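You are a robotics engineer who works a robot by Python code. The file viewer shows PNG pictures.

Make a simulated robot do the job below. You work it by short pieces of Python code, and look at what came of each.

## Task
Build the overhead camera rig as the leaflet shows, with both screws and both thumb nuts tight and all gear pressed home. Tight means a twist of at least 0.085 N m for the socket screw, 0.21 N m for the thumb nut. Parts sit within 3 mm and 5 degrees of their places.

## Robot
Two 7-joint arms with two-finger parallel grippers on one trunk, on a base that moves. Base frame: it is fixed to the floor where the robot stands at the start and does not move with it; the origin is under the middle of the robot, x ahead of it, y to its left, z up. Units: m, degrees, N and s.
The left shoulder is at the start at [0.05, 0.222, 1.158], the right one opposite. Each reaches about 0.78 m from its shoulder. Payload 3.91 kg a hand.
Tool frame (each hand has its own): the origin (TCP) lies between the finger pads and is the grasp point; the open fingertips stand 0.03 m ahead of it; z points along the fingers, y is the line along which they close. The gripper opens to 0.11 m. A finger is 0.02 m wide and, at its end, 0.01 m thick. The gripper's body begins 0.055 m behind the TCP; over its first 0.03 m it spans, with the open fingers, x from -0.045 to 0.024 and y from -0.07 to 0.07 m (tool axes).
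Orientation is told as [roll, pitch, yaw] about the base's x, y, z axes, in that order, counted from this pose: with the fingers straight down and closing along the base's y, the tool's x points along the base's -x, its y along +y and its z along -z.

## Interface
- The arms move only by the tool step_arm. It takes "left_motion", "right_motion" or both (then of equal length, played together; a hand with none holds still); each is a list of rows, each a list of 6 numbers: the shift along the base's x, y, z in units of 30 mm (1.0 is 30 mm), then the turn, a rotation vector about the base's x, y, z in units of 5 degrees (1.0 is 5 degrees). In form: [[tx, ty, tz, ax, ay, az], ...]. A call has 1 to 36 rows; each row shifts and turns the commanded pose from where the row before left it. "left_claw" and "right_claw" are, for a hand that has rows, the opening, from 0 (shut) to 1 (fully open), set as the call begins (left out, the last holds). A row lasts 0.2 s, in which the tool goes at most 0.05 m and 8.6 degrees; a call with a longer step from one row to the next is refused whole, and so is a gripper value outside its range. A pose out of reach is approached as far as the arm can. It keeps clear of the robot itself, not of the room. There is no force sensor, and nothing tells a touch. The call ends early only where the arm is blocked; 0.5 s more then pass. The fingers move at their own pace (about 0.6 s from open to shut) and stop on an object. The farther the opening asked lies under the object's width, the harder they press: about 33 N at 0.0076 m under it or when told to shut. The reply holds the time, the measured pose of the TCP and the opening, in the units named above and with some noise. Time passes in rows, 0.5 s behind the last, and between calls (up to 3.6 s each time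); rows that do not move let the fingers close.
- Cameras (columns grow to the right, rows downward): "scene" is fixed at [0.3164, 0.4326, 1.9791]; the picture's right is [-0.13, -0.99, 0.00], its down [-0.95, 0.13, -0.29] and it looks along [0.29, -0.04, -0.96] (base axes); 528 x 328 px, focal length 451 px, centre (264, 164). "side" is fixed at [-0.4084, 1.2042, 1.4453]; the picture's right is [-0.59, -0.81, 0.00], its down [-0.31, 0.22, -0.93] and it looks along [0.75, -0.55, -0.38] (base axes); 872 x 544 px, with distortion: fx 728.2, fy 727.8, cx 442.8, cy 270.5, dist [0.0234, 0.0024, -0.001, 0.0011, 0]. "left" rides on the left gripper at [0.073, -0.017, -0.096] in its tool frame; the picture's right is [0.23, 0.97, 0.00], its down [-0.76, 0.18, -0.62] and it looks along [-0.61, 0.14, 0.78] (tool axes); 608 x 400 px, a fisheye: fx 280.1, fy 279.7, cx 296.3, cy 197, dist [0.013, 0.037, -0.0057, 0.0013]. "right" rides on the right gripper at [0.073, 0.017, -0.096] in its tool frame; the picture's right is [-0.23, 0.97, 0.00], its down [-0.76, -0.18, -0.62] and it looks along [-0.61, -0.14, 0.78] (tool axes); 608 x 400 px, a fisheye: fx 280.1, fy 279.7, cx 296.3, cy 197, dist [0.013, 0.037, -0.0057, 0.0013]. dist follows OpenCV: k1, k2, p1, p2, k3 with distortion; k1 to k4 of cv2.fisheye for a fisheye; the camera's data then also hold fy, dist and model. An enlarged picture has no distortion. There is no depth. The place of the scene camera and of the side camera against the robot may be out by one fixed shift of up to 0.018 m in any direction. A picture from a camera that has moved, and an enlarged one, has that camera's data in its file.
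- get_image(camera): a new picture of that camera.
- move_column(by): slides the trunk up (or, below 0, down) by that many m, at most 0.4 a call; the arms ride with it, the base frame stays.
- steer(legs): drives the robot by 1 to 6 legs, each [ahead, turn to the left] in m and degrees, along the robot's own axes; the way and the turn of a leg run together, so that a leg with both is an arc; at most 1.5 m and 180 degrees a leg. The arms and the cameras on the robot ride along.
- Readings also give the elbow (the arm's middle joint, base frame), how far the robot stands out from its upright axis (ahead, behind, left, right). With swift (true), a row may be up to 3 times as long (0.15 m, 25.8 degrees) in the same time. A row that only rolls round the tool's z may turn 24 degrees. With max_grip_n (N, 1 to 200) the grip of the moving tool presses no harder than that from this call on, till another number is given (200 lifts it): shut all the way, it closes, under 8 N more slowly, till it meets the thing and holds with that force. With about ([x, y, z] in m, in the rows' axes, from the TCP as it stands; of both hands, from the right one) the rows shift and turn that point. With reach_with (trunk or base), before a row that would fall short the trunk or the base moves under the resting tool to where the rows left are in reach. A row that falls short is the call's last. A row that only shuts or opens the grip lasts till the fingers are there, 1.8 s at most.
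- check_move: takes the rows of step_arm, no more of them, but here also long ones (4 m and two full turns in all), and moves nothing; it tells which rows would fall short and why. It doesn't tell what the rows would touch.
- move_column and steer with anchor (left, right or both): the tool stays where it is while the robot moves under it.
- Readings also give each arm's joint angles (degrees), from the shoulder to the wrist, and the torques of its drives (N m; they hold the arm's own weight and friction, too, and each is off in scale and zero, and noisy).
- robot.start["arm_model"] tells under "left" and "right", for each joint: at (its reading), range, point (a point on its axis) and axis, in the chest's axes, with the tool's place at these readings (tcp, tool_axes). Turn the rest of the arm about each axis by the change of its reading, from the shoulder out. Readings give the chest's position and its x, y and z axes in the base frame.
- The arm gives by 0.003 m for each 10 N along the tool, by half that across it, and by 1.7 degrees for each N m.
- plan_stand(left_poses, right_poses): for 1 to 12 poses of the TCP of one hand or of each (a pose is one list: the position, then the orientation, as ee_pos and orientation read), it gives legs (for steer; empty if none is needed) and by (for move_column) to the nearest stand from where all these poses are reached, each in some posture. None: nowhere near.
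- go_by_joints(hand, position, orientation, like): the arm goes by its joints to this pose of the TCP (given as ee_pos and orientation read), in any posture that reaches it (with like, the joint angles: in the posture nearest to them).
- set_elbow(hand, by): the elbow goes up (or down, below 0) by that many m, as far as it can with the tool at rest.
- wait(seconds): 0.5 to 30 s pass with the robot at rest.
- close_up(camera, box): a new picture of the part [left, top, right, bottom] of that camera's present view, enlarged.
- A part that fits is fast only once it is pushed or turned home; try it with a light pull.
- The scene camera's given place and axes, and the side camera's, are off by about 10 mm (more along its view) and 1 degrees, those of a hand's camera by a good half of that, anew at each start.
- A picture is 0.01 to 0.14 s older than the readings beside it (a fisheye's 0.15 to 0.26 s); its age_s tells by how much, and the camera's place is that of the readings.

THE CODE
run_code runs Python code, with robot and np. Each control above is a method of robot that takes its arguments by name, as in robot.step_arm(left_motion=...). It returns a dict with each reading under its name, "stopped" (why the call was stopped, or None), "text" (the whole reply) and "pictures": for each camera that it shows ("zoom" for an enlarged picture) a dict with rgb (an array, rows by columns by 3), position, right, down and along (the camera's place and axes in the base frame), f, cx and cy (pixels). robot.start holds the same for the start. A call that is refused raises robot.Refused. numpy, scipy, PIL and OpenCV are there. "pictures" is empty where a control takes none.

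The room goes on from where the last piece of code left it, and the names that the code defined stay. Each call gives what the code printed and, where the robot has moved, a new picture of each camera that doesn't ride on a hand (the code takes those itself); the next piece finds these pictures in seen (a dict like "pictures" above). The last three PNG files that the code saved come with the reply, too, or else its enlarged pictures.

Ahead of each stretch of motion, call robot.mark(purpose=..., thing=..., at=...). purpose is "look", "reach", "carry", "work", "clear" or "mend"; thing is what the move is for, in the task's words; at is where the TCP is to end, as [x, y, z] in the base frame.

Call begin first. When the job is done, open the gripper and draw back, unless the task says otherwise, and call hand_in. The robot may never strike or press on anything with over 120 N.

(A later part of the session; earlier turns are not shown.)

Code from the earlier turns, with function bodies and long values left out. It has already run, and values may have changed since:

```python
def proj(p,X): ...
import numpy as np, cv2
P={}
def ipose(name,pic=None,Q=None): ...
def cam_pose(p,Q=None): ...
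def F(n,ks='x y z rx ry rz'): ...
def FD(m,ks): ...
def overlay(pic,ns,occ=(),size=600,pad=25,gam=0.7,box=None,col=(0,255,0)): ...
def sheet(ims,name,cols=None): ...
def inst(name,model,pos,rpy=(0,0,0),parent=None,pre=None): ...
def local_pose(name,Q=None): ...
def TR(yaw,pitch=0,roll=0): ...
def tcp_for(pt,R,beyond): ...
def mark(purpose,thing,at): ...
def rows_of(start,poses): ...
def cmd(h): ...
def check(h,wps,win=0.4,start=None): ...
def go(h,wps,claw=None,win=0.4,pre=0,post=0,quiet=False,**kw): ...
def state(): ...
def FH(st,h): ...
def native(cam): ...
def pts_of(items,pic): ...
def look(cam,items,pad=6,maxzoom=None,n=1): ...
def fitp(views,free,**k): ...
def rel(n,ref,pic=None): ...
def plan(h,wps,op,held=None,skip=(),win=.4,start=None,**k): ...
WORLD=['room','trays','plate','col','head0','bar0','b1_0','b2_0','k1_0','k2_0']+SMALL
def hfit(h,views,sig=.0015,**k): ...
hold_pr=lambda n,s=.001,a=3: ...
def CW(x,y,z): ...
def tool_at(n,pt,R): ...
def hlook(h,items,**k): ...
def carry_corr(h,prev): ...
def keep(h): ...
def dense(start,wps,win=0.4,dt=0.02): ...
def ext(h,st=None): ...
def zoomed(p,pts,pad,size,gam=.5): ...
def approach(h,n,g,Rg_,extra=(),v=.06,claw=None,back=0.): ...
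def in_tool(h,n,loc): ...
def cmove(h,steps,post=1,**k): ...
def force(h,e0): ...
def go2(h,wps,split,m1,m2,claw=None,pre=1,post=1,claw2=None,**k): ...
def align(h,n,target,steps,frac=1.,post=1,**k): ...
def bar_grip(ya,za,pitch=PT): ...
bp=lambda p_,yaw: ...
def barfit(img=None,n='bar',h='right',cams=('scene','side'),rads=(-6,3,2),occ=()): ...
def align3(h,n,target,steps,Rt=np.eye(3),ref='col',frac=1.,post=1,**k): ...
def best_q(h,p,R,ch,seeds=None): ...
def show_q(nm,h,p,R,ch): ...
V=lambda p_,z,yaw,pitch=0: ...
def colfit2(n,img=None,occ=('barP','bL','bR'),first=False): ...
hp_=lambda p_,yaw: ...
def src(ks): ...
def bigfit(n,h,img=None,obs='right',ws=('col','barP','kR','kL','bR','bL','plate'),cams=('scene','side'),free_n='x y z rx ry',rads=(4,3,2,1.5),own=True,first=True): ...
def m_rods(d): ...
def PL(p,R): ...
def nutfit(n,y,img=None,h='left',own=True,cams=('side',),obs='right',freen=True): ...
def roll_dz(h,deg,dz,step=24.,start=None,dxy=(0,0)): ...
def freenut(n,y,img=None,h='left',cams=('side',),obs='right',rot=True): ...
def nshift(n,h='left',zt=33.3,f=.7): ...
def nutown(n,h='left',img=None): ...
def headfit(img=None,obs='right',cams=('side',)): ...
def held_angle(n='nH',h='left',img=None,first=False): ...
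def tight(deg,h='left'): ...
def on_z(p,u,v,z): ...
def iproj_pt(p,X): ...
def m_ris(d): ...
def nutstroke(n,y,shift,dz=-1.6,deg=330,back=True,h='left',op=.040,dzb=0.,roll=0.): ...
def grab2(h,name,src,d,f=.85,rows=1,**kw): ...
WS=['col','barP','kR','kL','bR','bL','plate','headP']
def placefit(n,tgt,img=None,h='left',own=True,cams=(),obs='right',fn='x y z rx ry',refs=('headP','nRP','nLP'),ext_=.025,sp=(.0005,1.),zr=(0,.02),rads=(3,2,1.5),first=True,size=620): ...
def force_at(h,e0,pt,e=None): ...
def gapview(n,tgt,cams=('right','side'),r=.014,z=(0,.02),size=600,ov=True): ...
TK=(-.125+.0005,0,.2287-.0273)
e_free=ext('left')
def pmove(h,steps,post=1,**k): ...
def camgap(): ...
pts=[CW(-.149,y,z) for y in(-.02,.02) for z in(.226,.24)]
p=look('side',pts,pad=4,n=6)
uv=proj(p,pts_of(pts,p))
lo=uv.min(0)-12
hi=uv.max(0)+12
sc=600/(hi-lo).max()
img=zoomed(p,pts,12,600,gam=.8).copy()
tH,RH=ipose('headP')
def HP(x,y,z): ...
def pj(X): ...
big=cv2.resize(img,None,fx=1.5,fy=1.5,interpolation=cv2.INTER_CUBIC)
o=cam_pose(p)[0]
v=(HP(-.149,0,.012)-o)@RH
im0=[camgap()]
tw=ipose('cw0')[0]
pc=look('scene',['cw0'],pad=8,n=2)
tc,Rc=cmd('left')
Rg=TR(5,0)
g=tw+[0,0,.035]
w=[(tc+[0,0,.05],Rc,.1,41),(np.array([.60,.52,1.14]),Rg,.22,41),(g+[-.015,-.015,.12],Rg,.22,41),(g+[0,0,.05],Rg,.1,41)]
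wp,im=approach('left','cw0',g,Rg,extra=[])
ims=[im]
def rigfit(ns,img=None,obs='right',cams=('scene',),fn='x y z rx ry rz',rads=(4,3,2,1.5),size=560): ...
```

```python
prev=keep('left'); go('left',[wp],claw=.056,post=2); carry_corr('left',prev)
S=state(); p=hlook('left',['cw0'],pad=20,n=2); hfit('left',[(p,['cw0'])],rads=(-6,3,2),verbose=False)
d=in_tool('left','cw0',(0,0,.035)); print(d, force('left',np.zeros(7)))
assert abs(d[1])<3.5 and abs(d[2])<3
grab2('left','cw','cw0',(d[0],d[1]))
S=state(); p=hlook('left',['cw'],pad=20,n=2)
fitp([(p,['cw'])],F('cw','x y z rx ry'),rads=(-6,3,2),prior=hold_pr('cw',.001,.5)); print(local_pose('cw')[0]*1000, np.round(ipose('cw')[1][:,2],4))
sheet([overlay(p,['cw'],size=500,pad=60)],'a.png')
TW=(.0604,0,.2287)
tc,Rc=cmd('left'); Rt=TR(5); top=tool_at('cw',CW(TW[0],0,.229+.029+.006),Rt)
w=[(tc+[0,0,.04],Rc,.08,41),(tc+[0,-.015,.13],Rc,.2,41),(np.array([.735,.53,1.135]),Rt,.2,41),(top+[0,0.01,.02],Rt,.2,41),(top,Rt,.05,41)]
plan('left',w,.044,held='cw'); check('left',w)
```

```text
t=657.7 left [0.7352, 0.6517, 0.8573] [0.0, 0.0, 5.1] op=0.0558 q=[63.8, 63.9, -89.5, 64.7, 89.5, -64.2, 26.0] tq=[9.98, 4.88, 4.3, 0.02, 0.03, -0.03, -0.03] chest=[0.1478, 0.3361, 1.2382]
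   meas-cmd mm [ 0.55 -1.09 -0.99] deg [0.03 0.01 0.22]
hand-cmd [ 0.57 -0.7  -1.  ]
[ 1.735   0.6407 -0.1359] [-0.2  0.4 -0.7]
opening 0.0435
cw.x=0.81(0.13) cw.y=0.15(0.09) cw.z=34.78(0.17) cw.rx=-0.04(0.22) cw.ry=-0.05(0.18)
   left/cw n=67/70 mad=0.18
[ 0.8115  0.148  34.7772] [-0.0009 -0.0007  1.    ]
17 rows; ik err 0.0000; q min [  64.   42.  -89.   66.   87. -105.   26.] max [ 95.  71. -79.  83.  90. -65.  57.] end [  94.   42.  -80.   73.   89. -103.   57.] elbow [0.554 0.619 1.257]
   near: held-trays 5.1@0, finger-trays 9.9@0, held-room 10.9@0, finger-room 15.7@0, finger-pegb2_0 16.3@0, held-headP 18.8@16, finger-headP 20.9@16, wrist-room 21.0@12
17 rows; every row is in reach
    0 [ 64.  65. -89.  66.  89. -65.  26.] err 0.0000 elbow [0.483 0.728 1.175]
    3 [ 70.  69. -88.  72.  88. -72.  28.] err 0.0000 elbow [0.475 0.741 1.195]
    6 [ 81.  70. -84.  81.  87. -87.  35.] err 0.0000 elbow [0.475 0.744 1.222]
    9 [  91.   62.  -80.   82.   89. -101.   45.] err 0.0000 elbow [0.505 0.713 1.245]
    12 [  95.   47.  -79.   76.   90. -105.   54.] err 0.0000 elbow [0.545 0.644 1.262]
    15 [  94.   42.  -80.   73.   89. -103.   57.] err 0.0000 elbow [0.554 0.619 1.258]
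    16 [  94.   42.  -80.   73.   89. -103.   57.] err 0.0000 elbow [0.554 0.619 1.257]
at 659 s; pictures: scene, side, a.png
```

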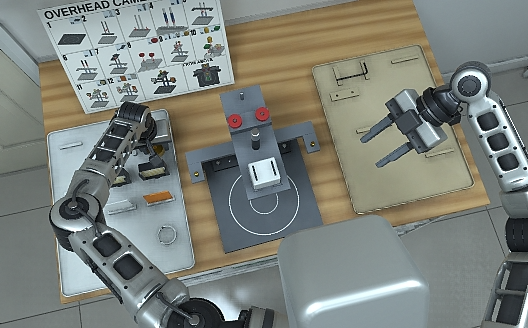

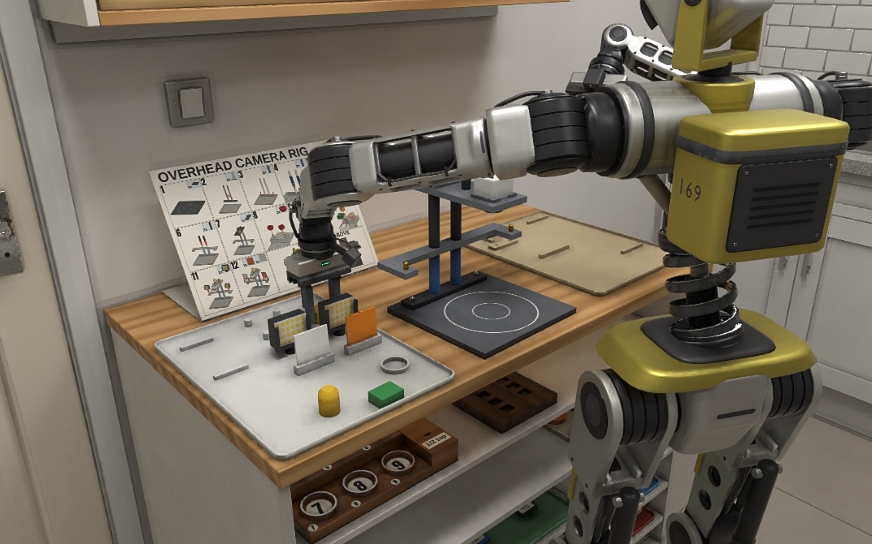

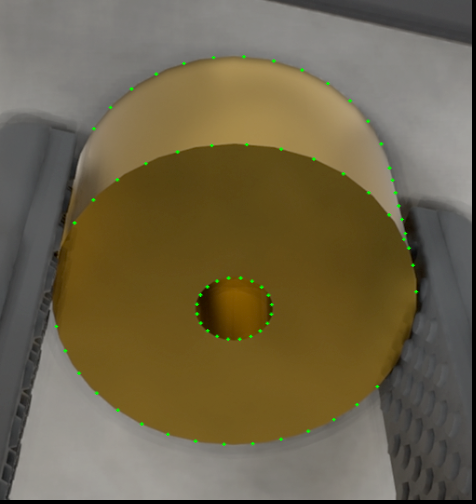

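```python
tR,RR=ipose('room'); out=[]
for c in('side','right','left'):
    p=robot.get_image(camera=c)['pictures'][c]; im=p['rgb'].copy(); sc=1 if c=='side' else 1.5
    im=cv2.resize(((im/255.)**.7*255).astype(np.uint8),None,fx=sc,fy=sc)
    for dep,z,colr in((.39,1.35,(0,255,0)),(.39,1.45,(255,0,0))):
        X=np.array([tR+RR@np.array([dep,y,z]) for y in np.linspace(-.26,.88,24)]); uv=proj(p,X)*sc
        for u in uv:
            if np.all(np.abs(u)<3000): cv2.circle(im,(int(u[0]),int(u[1])),2,colr,-1)
    out.append(im)
sheet(out[:2],'a.png')
```

```text
Traceback (most recent call last):
  File "code306", line 6, in <module>
    X=np.array([tR+RR@np.array([dep,y,z]) for y in np.linspace(-.26,.88,24)]); uv=proj(p,X)*sc
                                                                                  ~~~~^^^^^
  File "code9", line 32, in proj
    o,R=pose_of(p); return proj_cam(p,(np.atleast_2d(X)-o)@R)
        ~~~~~~~^^^
KeyError: 'cam'
at 659 s; pictures: none, as the robot has not moved
```

```python
out=[]
for c in('side','right'):
    p=native(c); im=p['rgb'].copy(); sc=1 if c=='side' else 1.5
    im=cv2.resize(((im/255.)**.7*255).astype(np.uint8),None,fx=sc,fy=sc)
    for dep,z,colr in((.39,1.35,(0,255,0)),(.39,1.45,(255,0,0))):
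        X=np.array([tR+RR@np.array([dep,y,z]) for y in np.linspace(-.26,.88,24)]); uv=proj(p,X)*sc
        for u in uv:
            if np.all(np.abs(u)<3000): cv2.circle(im,(int(u[0]),int(u[1])),2,colr,-1)
    out.append(im)
sheet(out[:2],'a.png')
```

```text
at 659 s; pictures: a.png
```

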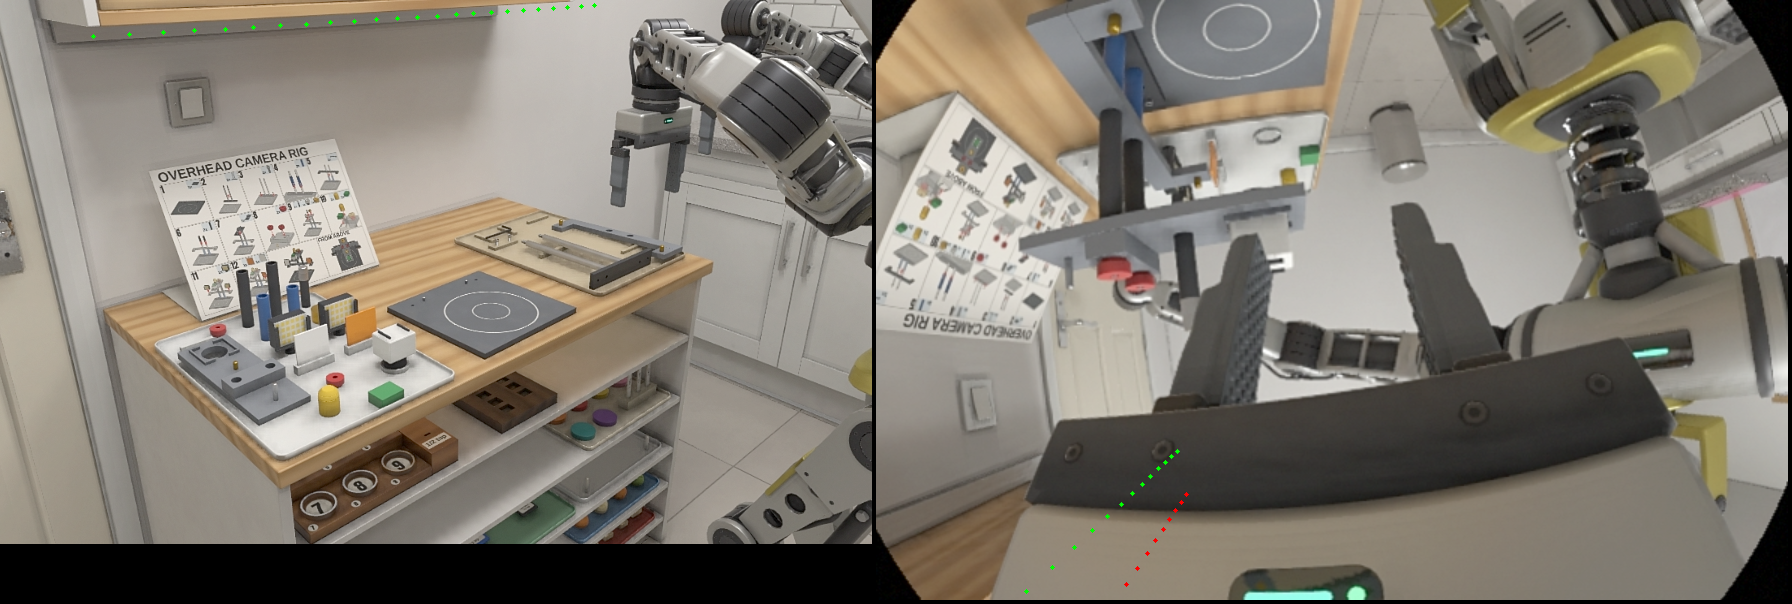

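```python
w=[(tc+[0,0,.04],Rc,.08,41),(tc+[0,-.015,.13],Rc,.2,41),(np.array([.728,.53,1.13]),Rt,.2,41),(top+[0,0.012,.014],Rt,.2,41),(top,Rt,.05,41)]
plan('left',w,.044,held='cw')
mark('carry','counterweight',top-[0,0,.035])
go('left',w,post=2)
ims=[]; placefit('cw',TW,ims,refs=('headP','nRP','nLP'),cams=('side',),ext_=.03,zr=(0,.03)); sheet(ims,'a.png')
```

```text
16 rows; ik err 0.0000; q min [  64.   42.  -89.   66.   87. -104.   26.] max [ 95.  71. -79.  84.  90. -65.  57.] end [  94.   42.  -80.   73.   89. -103.   57.] elbow [0.554 0.619 1.257]
   near: held-trays 5.3@0, finger-trays 10.1@0, held-room 11.2@0, finger-room 15.9@0, finger-pegb2_0 16.3@0, held-headP 17.4@12, finger-headP 20.9@15, wrist-room 23.2@12
t=662.4 left [0.7424, 0.4096, 1.1283] [0.0, -0.1, 4.9] op=0.0435 q=[95.6, 41.8, -82.2, 73.8, 90.8, -102.2, 57.3] tq=[15.53, -0.44, 6.01, -0.18, 0.12, -0.03, -0.07] chest=[0.1481, 0.3365, 1.2319]
   meas-cmd mm [-1.36 -0.53 -1.04] deg [ 0.01 -0.1  -0.1 ]
cw rel place [-1.43  0.16 34.55] tilt [-0.07  0.  ] yaw -8.24 hand-cmd [-1.61 -0.05 -0.51] in tool [ 0.73  0.15 35.02]
at 662 s; pictures: scene, side, a.png
```

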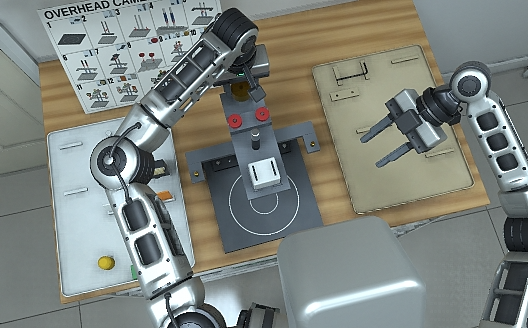

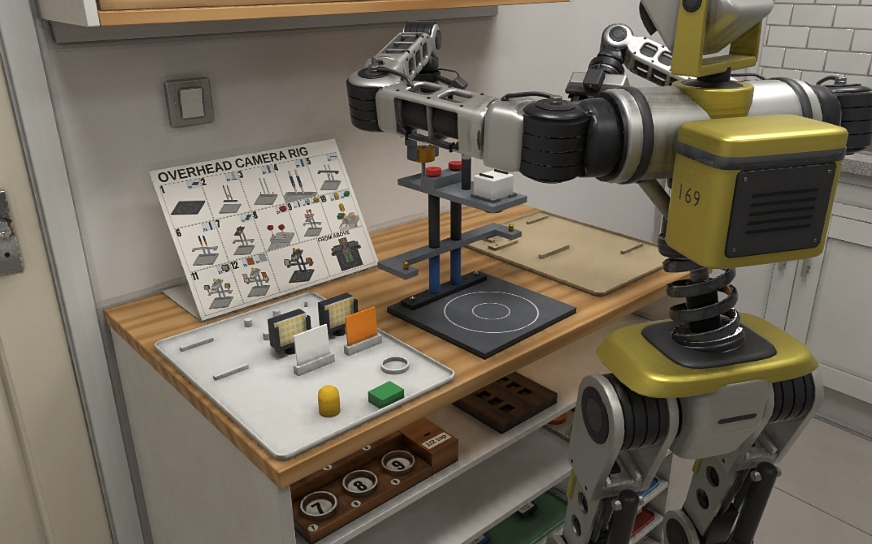

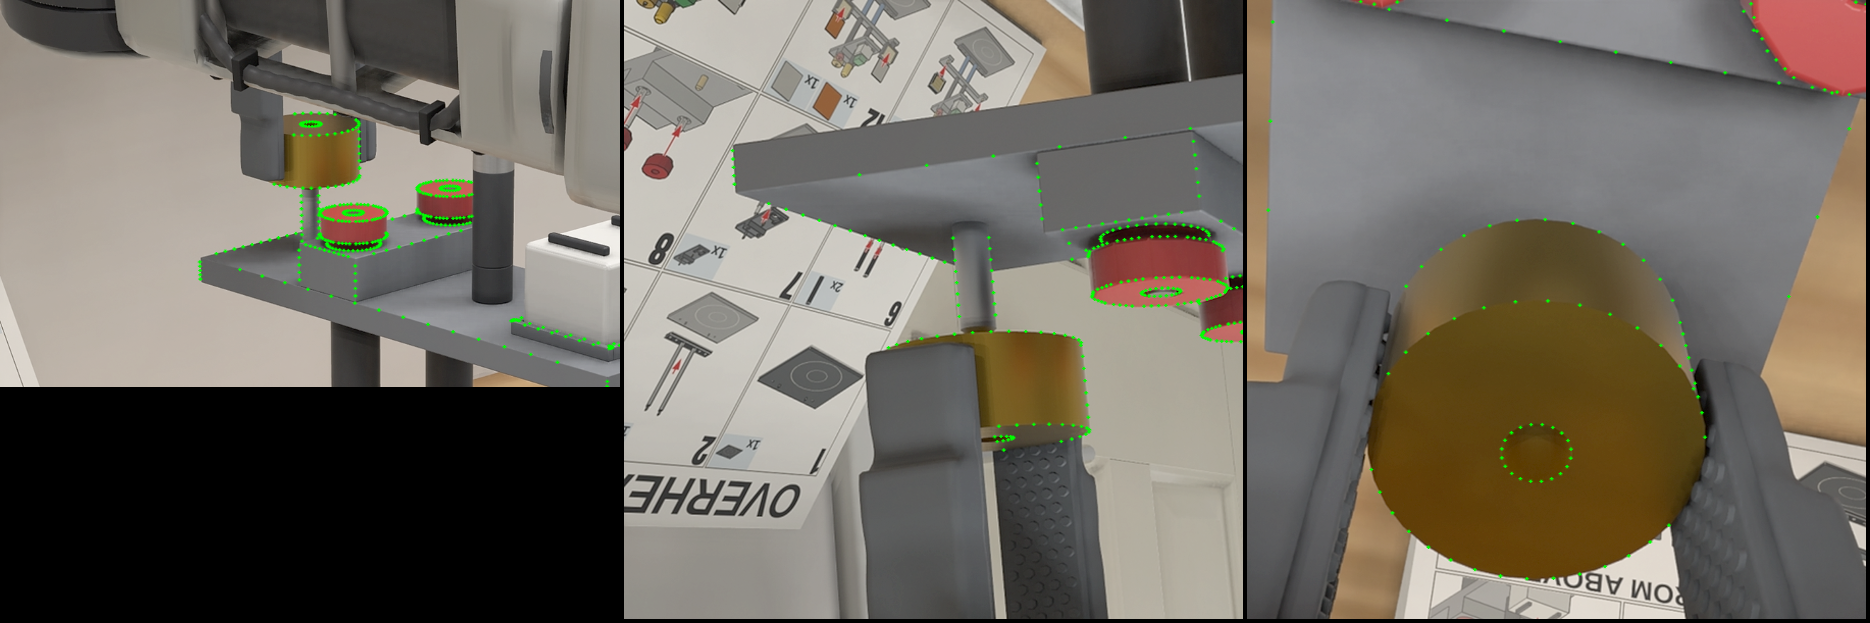

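```python
e_free=ext('left')
pmove('left',[((1.2,-.15,-3),.015),((1.2,-.15,-9.5),.012)],post=1)
print(force_at('left',e_free,ipose('cw')[0]))
ims=[]; r=placefit('cw',TW,ims,refs=('headP','nRP','nLP'),cams=('side',),ext_=.03,zr=(0,.03),first=False); sheet(ims,'a.png')
```

```text
t=663.9 left [0.7444, 0.4111, 1.1187] [-0.2, 0.0, 4.9] op=0.0435 q=[94.4, 41.8, -82.3, 73.5, 90.2, -101.1, 56.8] tq=[14.85, -0.9, 5.77, -0.92, -0.38, 0.35, -0.08] chest=[0.1477, 0.3364, 1.2319]
   meas-cmd mm [-0.56  0.95 -1.14] deg [-0.2  -0.02 -0.1 ]
[ 2.9 -0.5 -1.8]
cw rel place [ 0.54  0.48 24.37] tilt [0.14 0.18] yaw -8.31 hand-cmd [-0.77  0.64 -1.28] in tool [ 0.78  0.14 34.93]
at 664 s; pictures: scene, side, a.png
```

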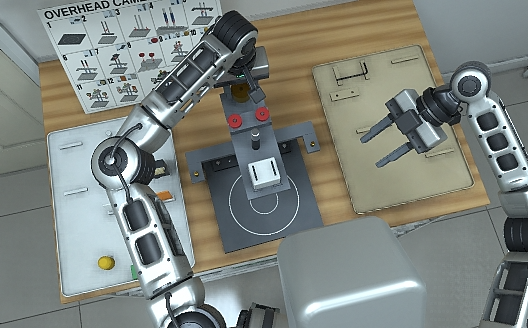

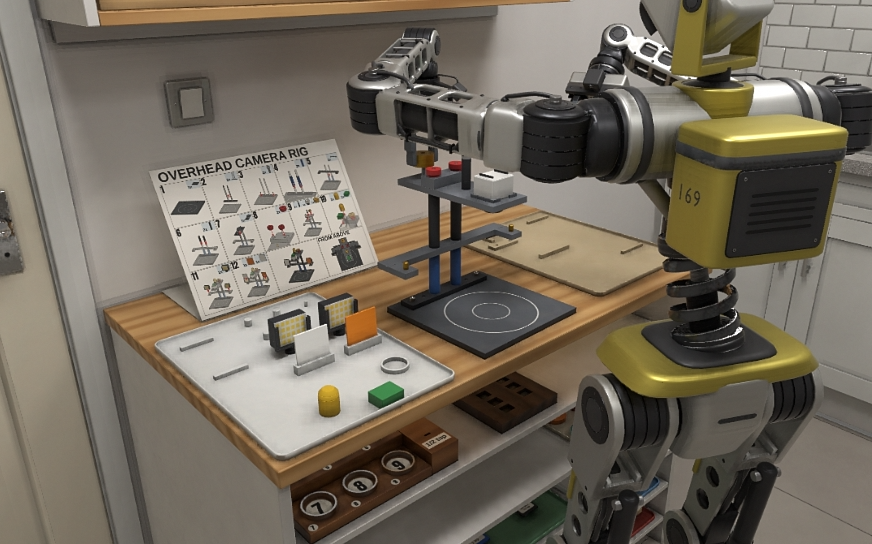

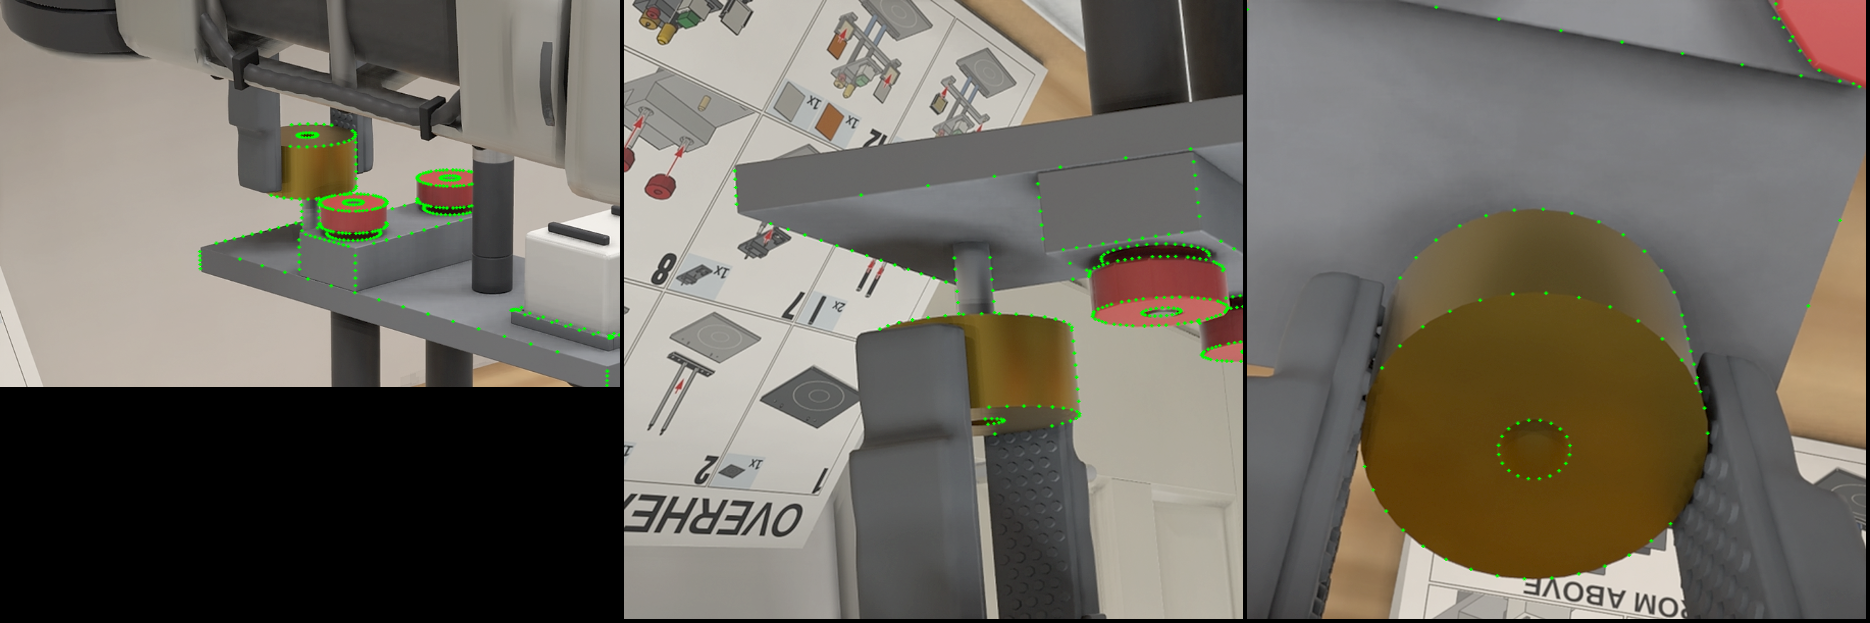

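```python
pmove('left',[((-1.0,-.3,-4),.015),((-1.0,-.3,-22),.03),((-1.0,-.3,-32),.02)],post=1)
print(force_at('left',e_free,ipose('cw')[0]))
ims=[]; r=placefit('cw',TW,ims,refs=('headP','nRP','nLP'),cams=('side',),ext_=.03,zr=(0,.03),first=False); sheet(ims,'a.png')
```

```text
t=666.0 left [0.744, 0.4097, 1.0947] [-0.1, -0.2, 4.9] op=0.0435 q=[90.2, 42.5, -81.9, 74.8, 87.9, -97.9, 57.2] tq=[8.46, -1.45, 2.1, 0.36, 0.22, 0.3, -0.02] chest=[0.1472, 0.3361, 1.2396]
   meas-cmd mm [-0.02 -0.01  6.86] deg [-0.08 -0.21 -0.1 ]
[  0.1  -1.7 -14.9]
cw rel place [ 0.53 -0.3   0.19] tilt [-0.08 -0.03] yaw -8.30 hand-cmd [0.1  0.18 6.56] in tool [ 0.75  0.18 34.94]
at 666 s; pictures: scene, side, a.png
```

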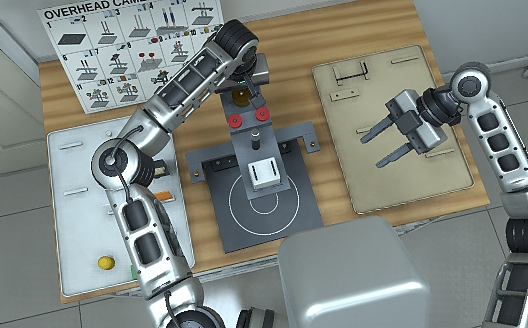

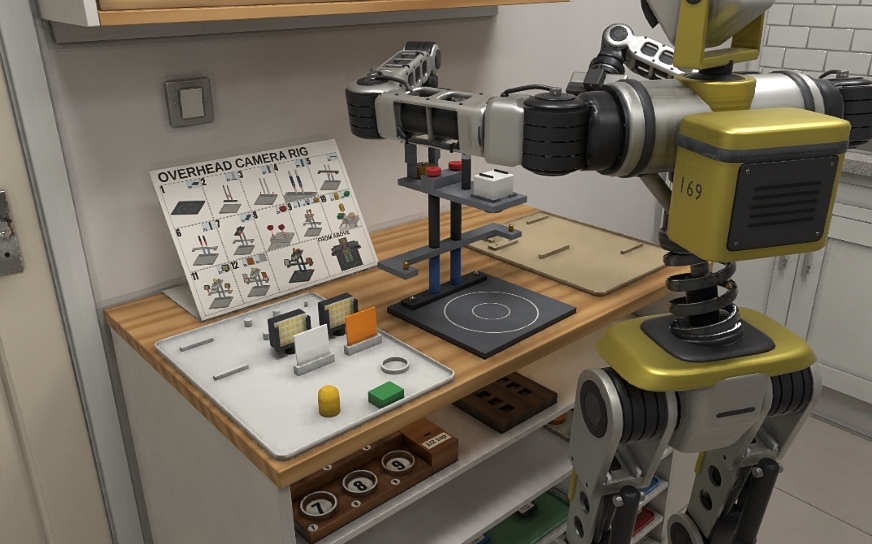

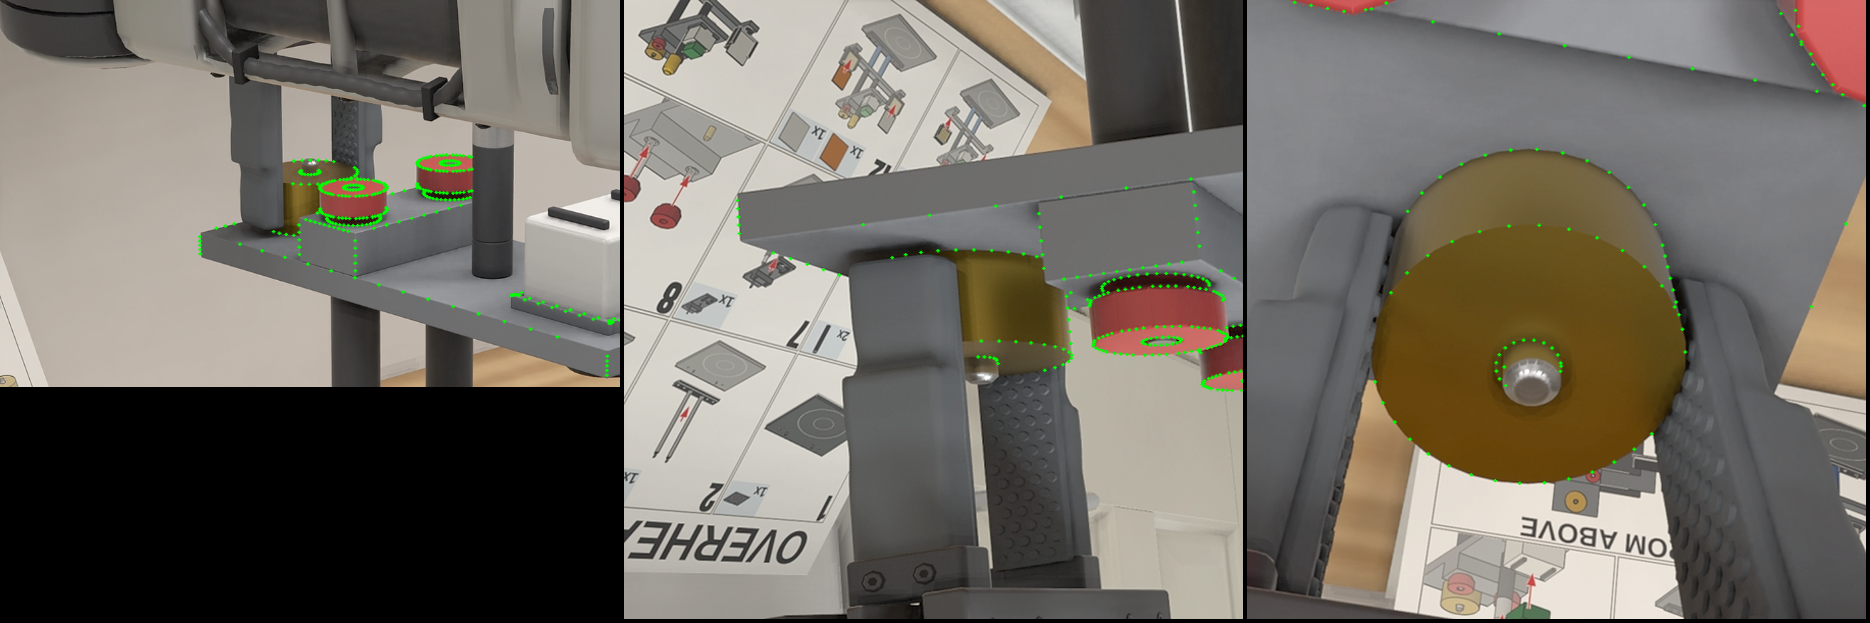

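```python
inst('cwP','cw',(.0604,0,.2288),parent='col'); WORLD.append('cwP')
tv=ipose('wind0')[0]; ps=look('side',['wind0'],pad=8,n=2); pc=look('scene',['wind0'],pad=8,n=2)
tc,Rc=cmd('left'); tc=tc+[0,0,.007]; Rg=TR(-15,15); g=tcp_for(tv+[0,0,.016],Rg,.020)
w=[(tc+[0,0,.04],Rc,.1,41),(np.array([.70,.56,1.12]),TR(-3,5),.22,41),(np.array([.54,.76,1.02]),Rg,.22,41),(g-Rg[:,2]*.095,Rg,.2,41),(g-Rg[:,2]*.06,Rg,.1,41)]
plan('left',w+[(g,Rg,.06)],.056,skip=('wind0',),start=(tc,Rc)); check('left',w+[(g,Rg,.06)])
sheet([overlay(ps,['wind0'],size=500),overlay(pc,['wind0'],size=500)],'a.png')
```

```text
25 rows; ik err 0.0000; q min [  83.   42. -133.   74.   74. -102.  -18.] max [ 94. 143. -79. 123.  89. -40.  57.] end [  94.  134. -133.  112.   74.  -40.  -13.] elbow [0.164 0.805 1.213]
   near: finger-trays 3.8@24, finger-cwP 5.5@0, finger-room 9.6@24, finger-headP 10.4@0, finger-batt0 21.9@23, finger-nLP 23.8@4
25 rows; every row is in reach
    0 [ 90.  42. -82.  75.  88. -98.  57.] err 0.0000 elbow [0.553 0.623 1.244]
    5 [  93.   63.  -80.   92.   89. -100.   48.] err 0.0000 elbow [0.502 0.716 1.25 ]
    10 [ 85. 106. -85. 118.  88. -79.  21.] err 0.0000 elbow [0.309 0.823 1.248]
    15 [  83.  140. -107.  123.   86.  -55.  -13.] err 0.0000 elbow [0.14  0.796 1.259]
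    20 [  89.  138. -125.  116.   78.  -44.  -15.] err 0.0000 elbow [0.145 0.798 1.232]
    24 [  94.  134. -133.  112.   74.  -40.  -13.] err 0.0000 elbow [0.164 0.805 1.213]
at 666 s; pictures: scene, side, a.png
```

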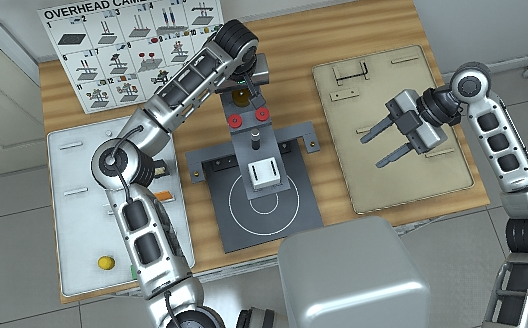

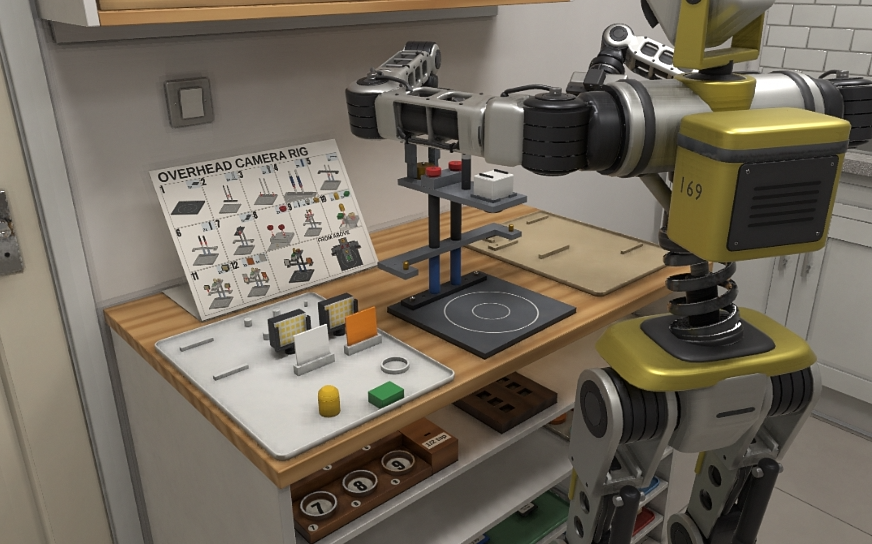

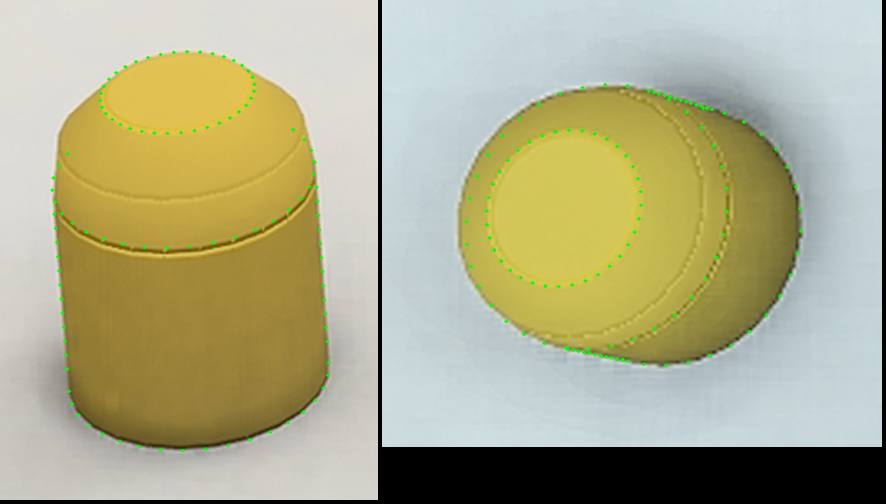

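```python
Rg=TR(-5,0); g=tv+[0,0,.034]
w=[(tc+[0,0,.04],Rc,.1,41),(np.array([.70,.56,1.12]),TR(0),.22,41),(np.array([.54,.76,1.01]),Rg,.22,41),(g-Rg[:,2]*.095,Rg,.2,41),(g-Rg[:,2]*.06,Rg,.1,41)]
plan('left',w+[(g,Rg,.06)],.056,skip=('wind0',),start=(tc,Rc))
print(robot.check_move(left_motion=rows_of(cmd('left'),dense(cmd('left'),[(CW(-.056,0,.229+.085+.006+.034+.015),Rg,.2)])))['text'])
go('left',[(tc,Rc,.03)],quiet=True)
go2('left',w,4,('clear','counterweight',w[0][0]),('reach','windscreen',g),claw=.056,pre=1,post=2)
wp,im=approach('left','wind0',g,Rg,extra=[])
print(np.round(wp[0]-cmd('left')[0],4)); ims=[im]
headfit(None,cams=('scene',)); rigfit(['cwP','micP'],ims,fn='x y z rx ry'); sheet(ims,'a.png')
```

```text
24 rows; ik err 0.0000; q min [  78.   42. -127.   74.   77. -103.    6.] max [ 94. 128. -80. 119.  91. -47.  57.] end [  82.  118. -127.  109.   77.  -47.   10.] elbow [0.243 0.825 1.246]
   near: finger-trays 4.0@23, finger-cwP 5.5@0, finger-room 9.9@23, finger-headP 10.6@0, finger-batt0 21.4@21, finger-nLP 24.1@4
every row is in reach
t=672.2 left [0.4477, 0.7884, 0.9144] [0.1, -0.2, -4.9] op=0.0562 q=[80.1, 127.6, -112.8, 117.4, 80.5, -60.0, 6.3] tq=[-2.83, 1.79, 4.67, 0.64, 0.1, -0.09, -0.07] chest=[0.148, 0.3364, 1.2305]
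   meas-cmd mm [-1.16 -0.75 -2.02] deg [ 0.08 -0.21  0.1 ]
hand-cmd [-0.91 -0.23 -1.18]
[ 0.0009  0.0002 -0.0588]
head (array([  0.3545,   0.1475, 216.6462]), array([ 0.0895, -0.0432,  0.0905]))
cwP [ 61.03  -0.42 229.06] [-0.11 -0.06 -0.  ]
micP [-55.73  -0.04 229.05] [ 0.   -0.11  0.  ]
at 672 s; pictures: scene, side, a.png
```

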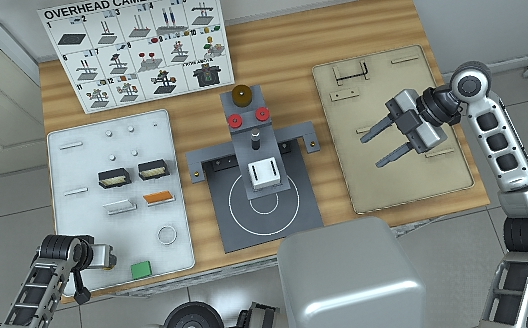

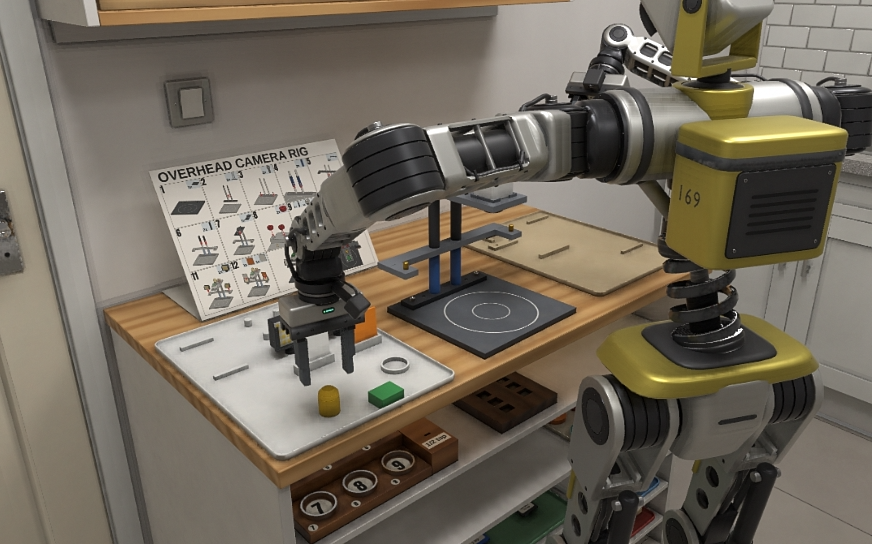

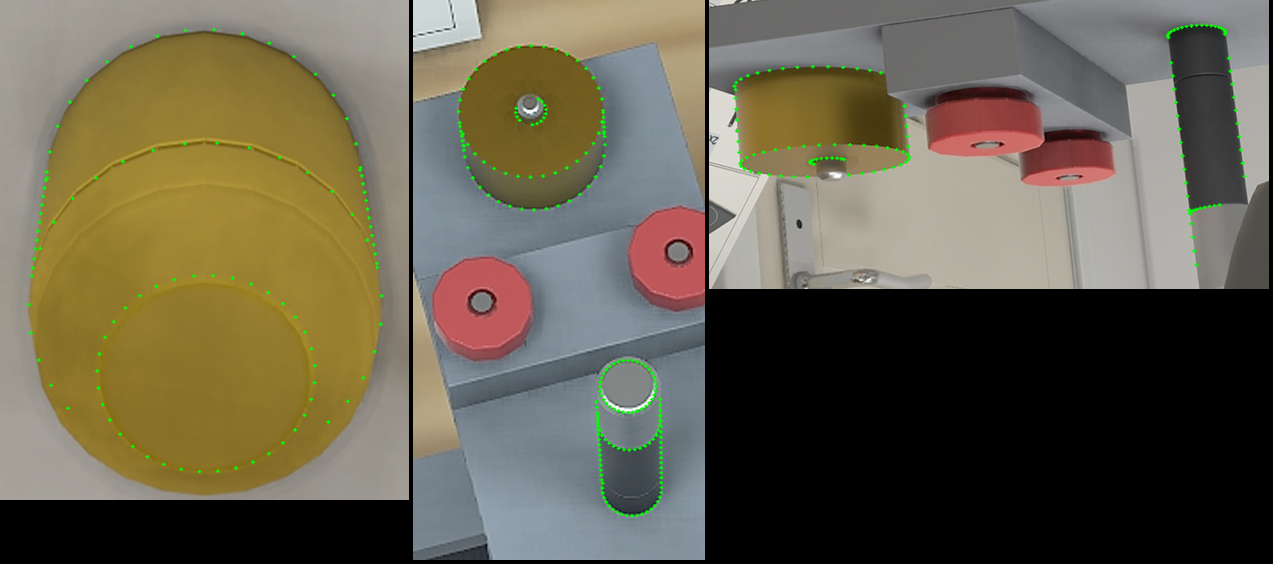

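```python
prev=keep('left'); go('left',[(wp[0],wp[1],.08)],claw=.046,post=2); carry_corr('left',prev)
S=state(); p=hlook('left',['wind0'],pad=20,n=2); hfit('left',[(p,['wind0'])],rads=(-6,3,2),verbose=False)
d=in_tool('left','wind0',(0,0,.034)); print(d, force('left',np.zeros(7)))
assert abs(d[1])<3.5 and abs(d[2])<3
grab2('left','wind','wind0',(d[0],d[1]))
S=state(); p=hlook('left',['wind'],pad=20,n=2)
fitp([(p,['wind'])],F('wind','x y z rx ry'),rads=(-6,3,2),prior=hold_pr('wind',.001,.5)); print(local_pose('wind')[0]*1000, np.round(ipose('wind')[1][:,2],4))
sheet([overlay(p,['wind'],size=500,pad=60)],'a.png')
TV=(-.0557,0,.229+.085-.028)
tc,Rc=cmd('left'); Rt=TR(-5); top=tool_at('wind',CW(TV[0],0,.229+.085+.006),Rt)
w=[(tc+[0,0,.04],Rc,.1,41),(np.array([.50,.75,.99]),Rc,.22,41),(np.array([.60,.56,1.17]),Rt,.22,41),(top+[-.002,0.012,.014],Rt,.2,41),(top,Rt,.05,41)]
plan('left',w,.032,held='wind'); check('left',w)
```

```text
t=673.9 left [0.4482, 0.7902, 0.8557] [0.1, -0.1, -4.9] op=0.0464 q=[83.9, 120.2, -127.1, 110.4, 75.8, -49.5, 9.6] tq=[-1.65, 1.08, 4.1, 0.73, 0.09, -0.07, -0.08] chest=[0.1483, 0.3354, 1.2332]
   meas-cmd mm [-1.57  0.81 -1.9 ] deg [ 0.18 -0.17  0.21]
hand-cmd [-1.8   0.78 -2.9 ]
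[-0.9736 -0.9285 -1.7195] [-0.8 -0.3  1.6]
opening 0.0305
wind.x=-0.47(0.15) wind.y=0.16(0.11) wind.z=31.38(0.29) wind.rx=-0.16(0.20) wind.ry=-0.91(0.21)
   left/wind n=55/75 mad=0.50
[-0.4712  0.1588 31.383 ] [-0.016  -0.0014  0.9999]
19 rows; ik err 0.0000; q min [  81.   47. -125.  101.   77. -114.    8.] max [ 97. 125. -68. 125. 102. -51.  71.] end [  96.   47.  -71.  101.   99. -112.   71.] elbow [0.543 0.647 1.262]
   near: held-trays 8.8@0, held-micP 10.1@18, finger-trays 10.4@0, finger-micP 11.5@18, held-room 14.7@0, finger-room 16.2@0
19 rows; every row is in reach
    0 [  83.  121. -125.  111.   77.  -51.    9.] err 0.0000 elbow [0.232 0.823 1.237]
    3 [  81.  125. -110.  118.   81.  -64.    9.] err 0.0000 elbow [0.214 0.819 1.25 ]
    6 [ 83. 117. -89. 124.  90. -84.  22.] err 0.0000 elbow [0.257 0.825 1.247]
    9 [  88.   97.  -74.  122.   98. -102.   41.] err 0.0000 elbow [0.359 0.812 1.239]
    12 [  94.   72.  -68.  112.  102. -113.   58.] err 0.0000 elbow [0.468 0.751 1.249]
    15 [  97.   51.  -70.  102.  100. -114.   69.] err 0.0000 elbow [0.534 0.664 1.264]
    18 [  96.   47.  -71.  101.   99. -112.   71.] err 0.0000 elbow [0.543 0.647 1.262]
at 675 s; pictures: scene, side, a.png
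```

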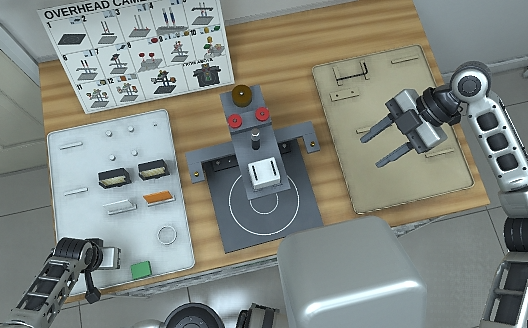

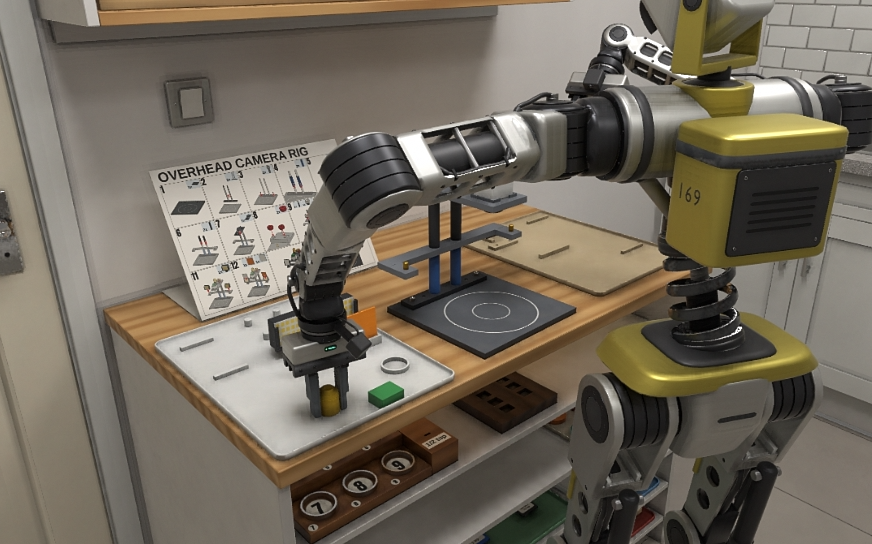

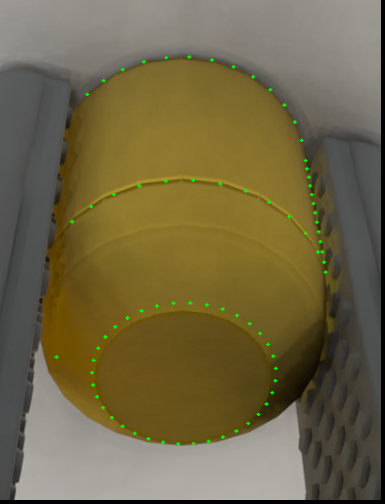

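```python
P['wind.rx']=P['wind.ry']=0.
ps=look('side',['wind'],pad=8,n=3)
fitp([(p,['wind']),(ps,['wind'])],F('wind','x y z')+FD('wind','H rt h r')+FH(S,'left')[:3],rads=(10,6,3,2),prior={**hold_pr('wind',.001,.5),**{k:(P[k],.001) for k in FH(S,'left')[:3]}})
im0=[overlay(p,['wind'],size=500,pad=60),overlay(ps,['wind'],size=500,pad=60)]
top=tool_at('wind',CW(TV[0],0,.229+.085+.006),Rt)+[.001,0,.001]
w=[(tc+[0,0,.04],Rc,.1,41),(np.array([.50,.75,.99]),Rc,.22,41),(np.array([.60,.56,1.16]),Rt,.22,41),(top+[-.002,0.03,.012],Rt,.2,41),(top+[0,0.002,.008],Rt,.1,41),(top,Rt,.05,41)]
plan('left',w,.032,held='wind')
mark('carry','windscreen',top-[0,0,.034])
go('left',w,post=2)
ims=[]; placefit('wind',TV,ims,refs=('micP','headP','camP'),fn='x y z',ext_=.03,zr=(-.03,.03)); sheet(im0+ims,'a.png',cols=4)
```

```text
wind.x=-0.39(0.26) wind.y=0.10(0.07) wind.z=31.38(0.37) wind:H=41.02(0.13) wind:rt=8.97(0.04) wind:h=28.04(0.12) wind:r=15.92(0.09) h363left.x=-0.49(0.76) h363left.y=0.85(0.43) h363left.z=-0.29(0.51)
   left/wind n=66/75 mad=0.21 side/wind n=65/71 mad=0.13
19 rows; ik err 0.0000; q min [  81.   47. -125.  100.   77. -113.    8.] max [ 97. 125. -69. 125. 101. -51.  71.] end [  96.   47.  -72.  100.   99. -112.   71.] elbow [0.543 0.647 1.264]
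   near: held-trays 8.9@0, finger-trays 10.4@0, held-micP 10.5@18, finger-micP 12.2@18, held-room 14.8@0, finger-room 16.2@0
t=678.9 left [0.6269, 0.3927, 1.1825] [0.1, -0.2, -4.9] op=0.0305 q=[105.2, 48.6, -83.9, 100.7, 103.4, -105.1, 69.6] tq=[11.19, -1.46, 5.23, -1.41, 0.13, -0.03, -0.05] chest=[0.1478, 0.336, 1.2353]
   meas-cmd mm [-1.75 -0.73 -0.46] deg [ 0.08 -0.21  0.1 ]
wind rel place [ 1.03  0.37 34.69] tilt [0.03 0.03] yaw -8.26 hand-cmd [-0.29  0.46 -0.09] in tool [-0.55  0.13 31.6 ]
at 679 s; pictures: scene, side, a.png
```

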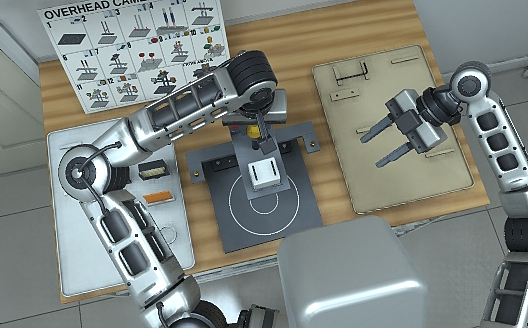

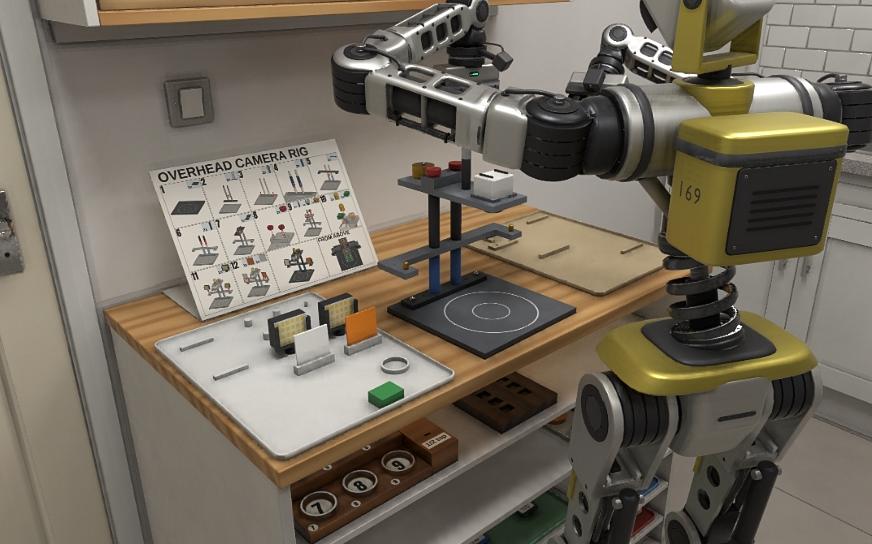

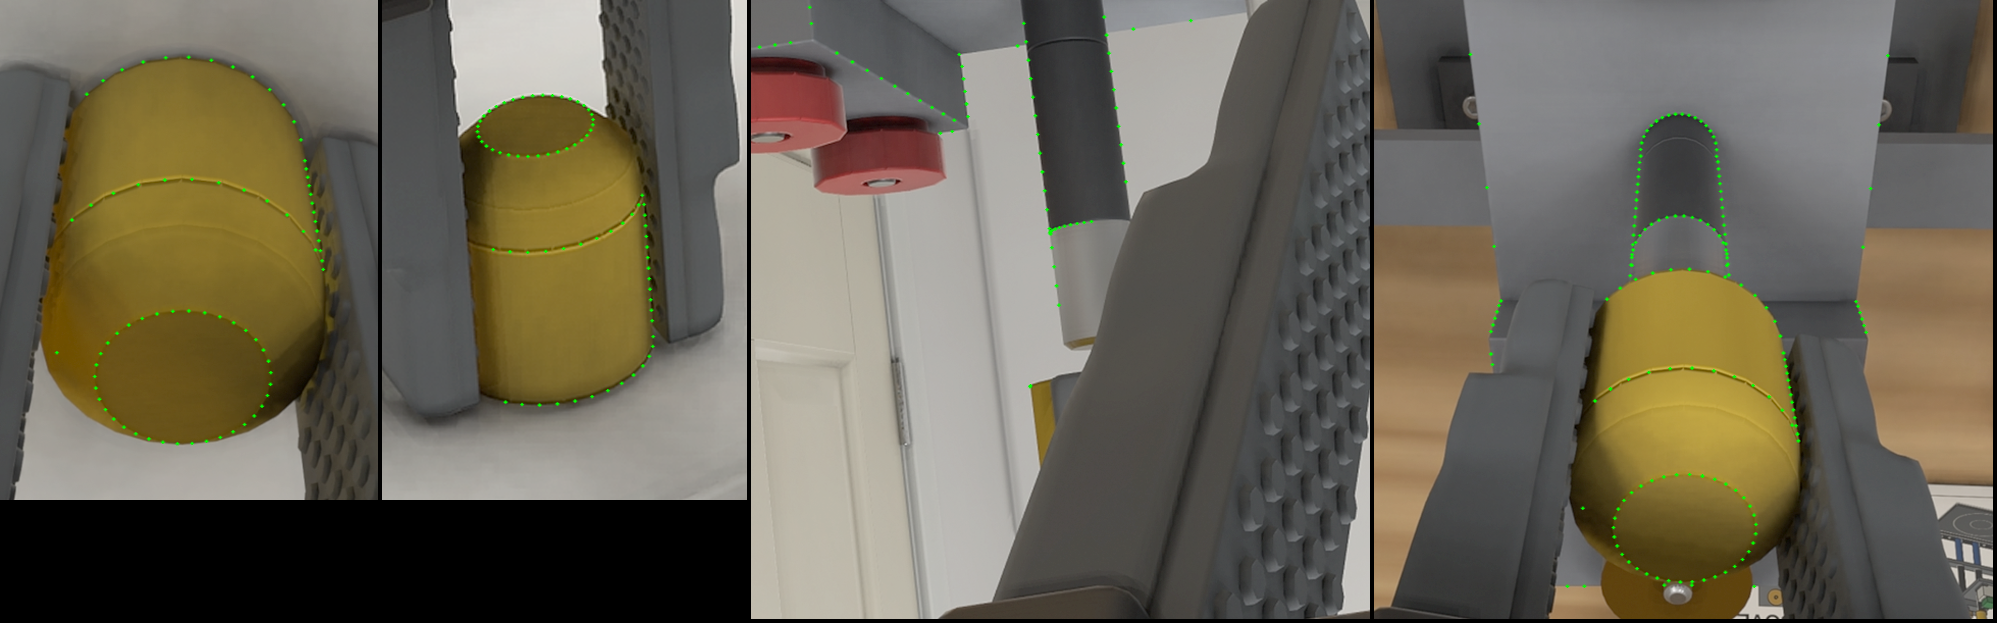

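```python
e_free=ext('left')
pmove('left',[((-1.2,-.35,-4),.015),((-1.2,-.35,-11),.012)],post=1)
print(force_at('left',e_free,ipose('wind')[0]))
ims=[]; r=placefit('wind',TV,ims,refs=('micP','headP','camP'),fn='x y z',ext_=.03,zr=(-.03,.03),first=False); sheet(ims,'a.png')
```

```text
t=680.6 left [0.6279, 0.3929, 1.1721] [0.1, -0.2, -4.9] op=0.0305 q=[103.9, 48.8, -84.2, 101.6, 102.4, -103.9, 69.9] tq=[11.3, -1.39, 5.25, -1.12, 0.05, 0.05, -0.01] chest=[0.1478, 0.336, 1.2353]
   meas-cmd mm [ 0.39 -0.01  0.14] deg [ 0.08 -0.21  0.1 ]
[ 0.3 -0.3 -0.2]
wind rel place [ 0.36 -0.15 24.12] tilt [0.09 0.02] yaw -8.22 hand-cmd [0.3  0.35 0.25] in tool [-0.54  0.14 31.51]
at 681 s; pictures: scene, side, a.png
```

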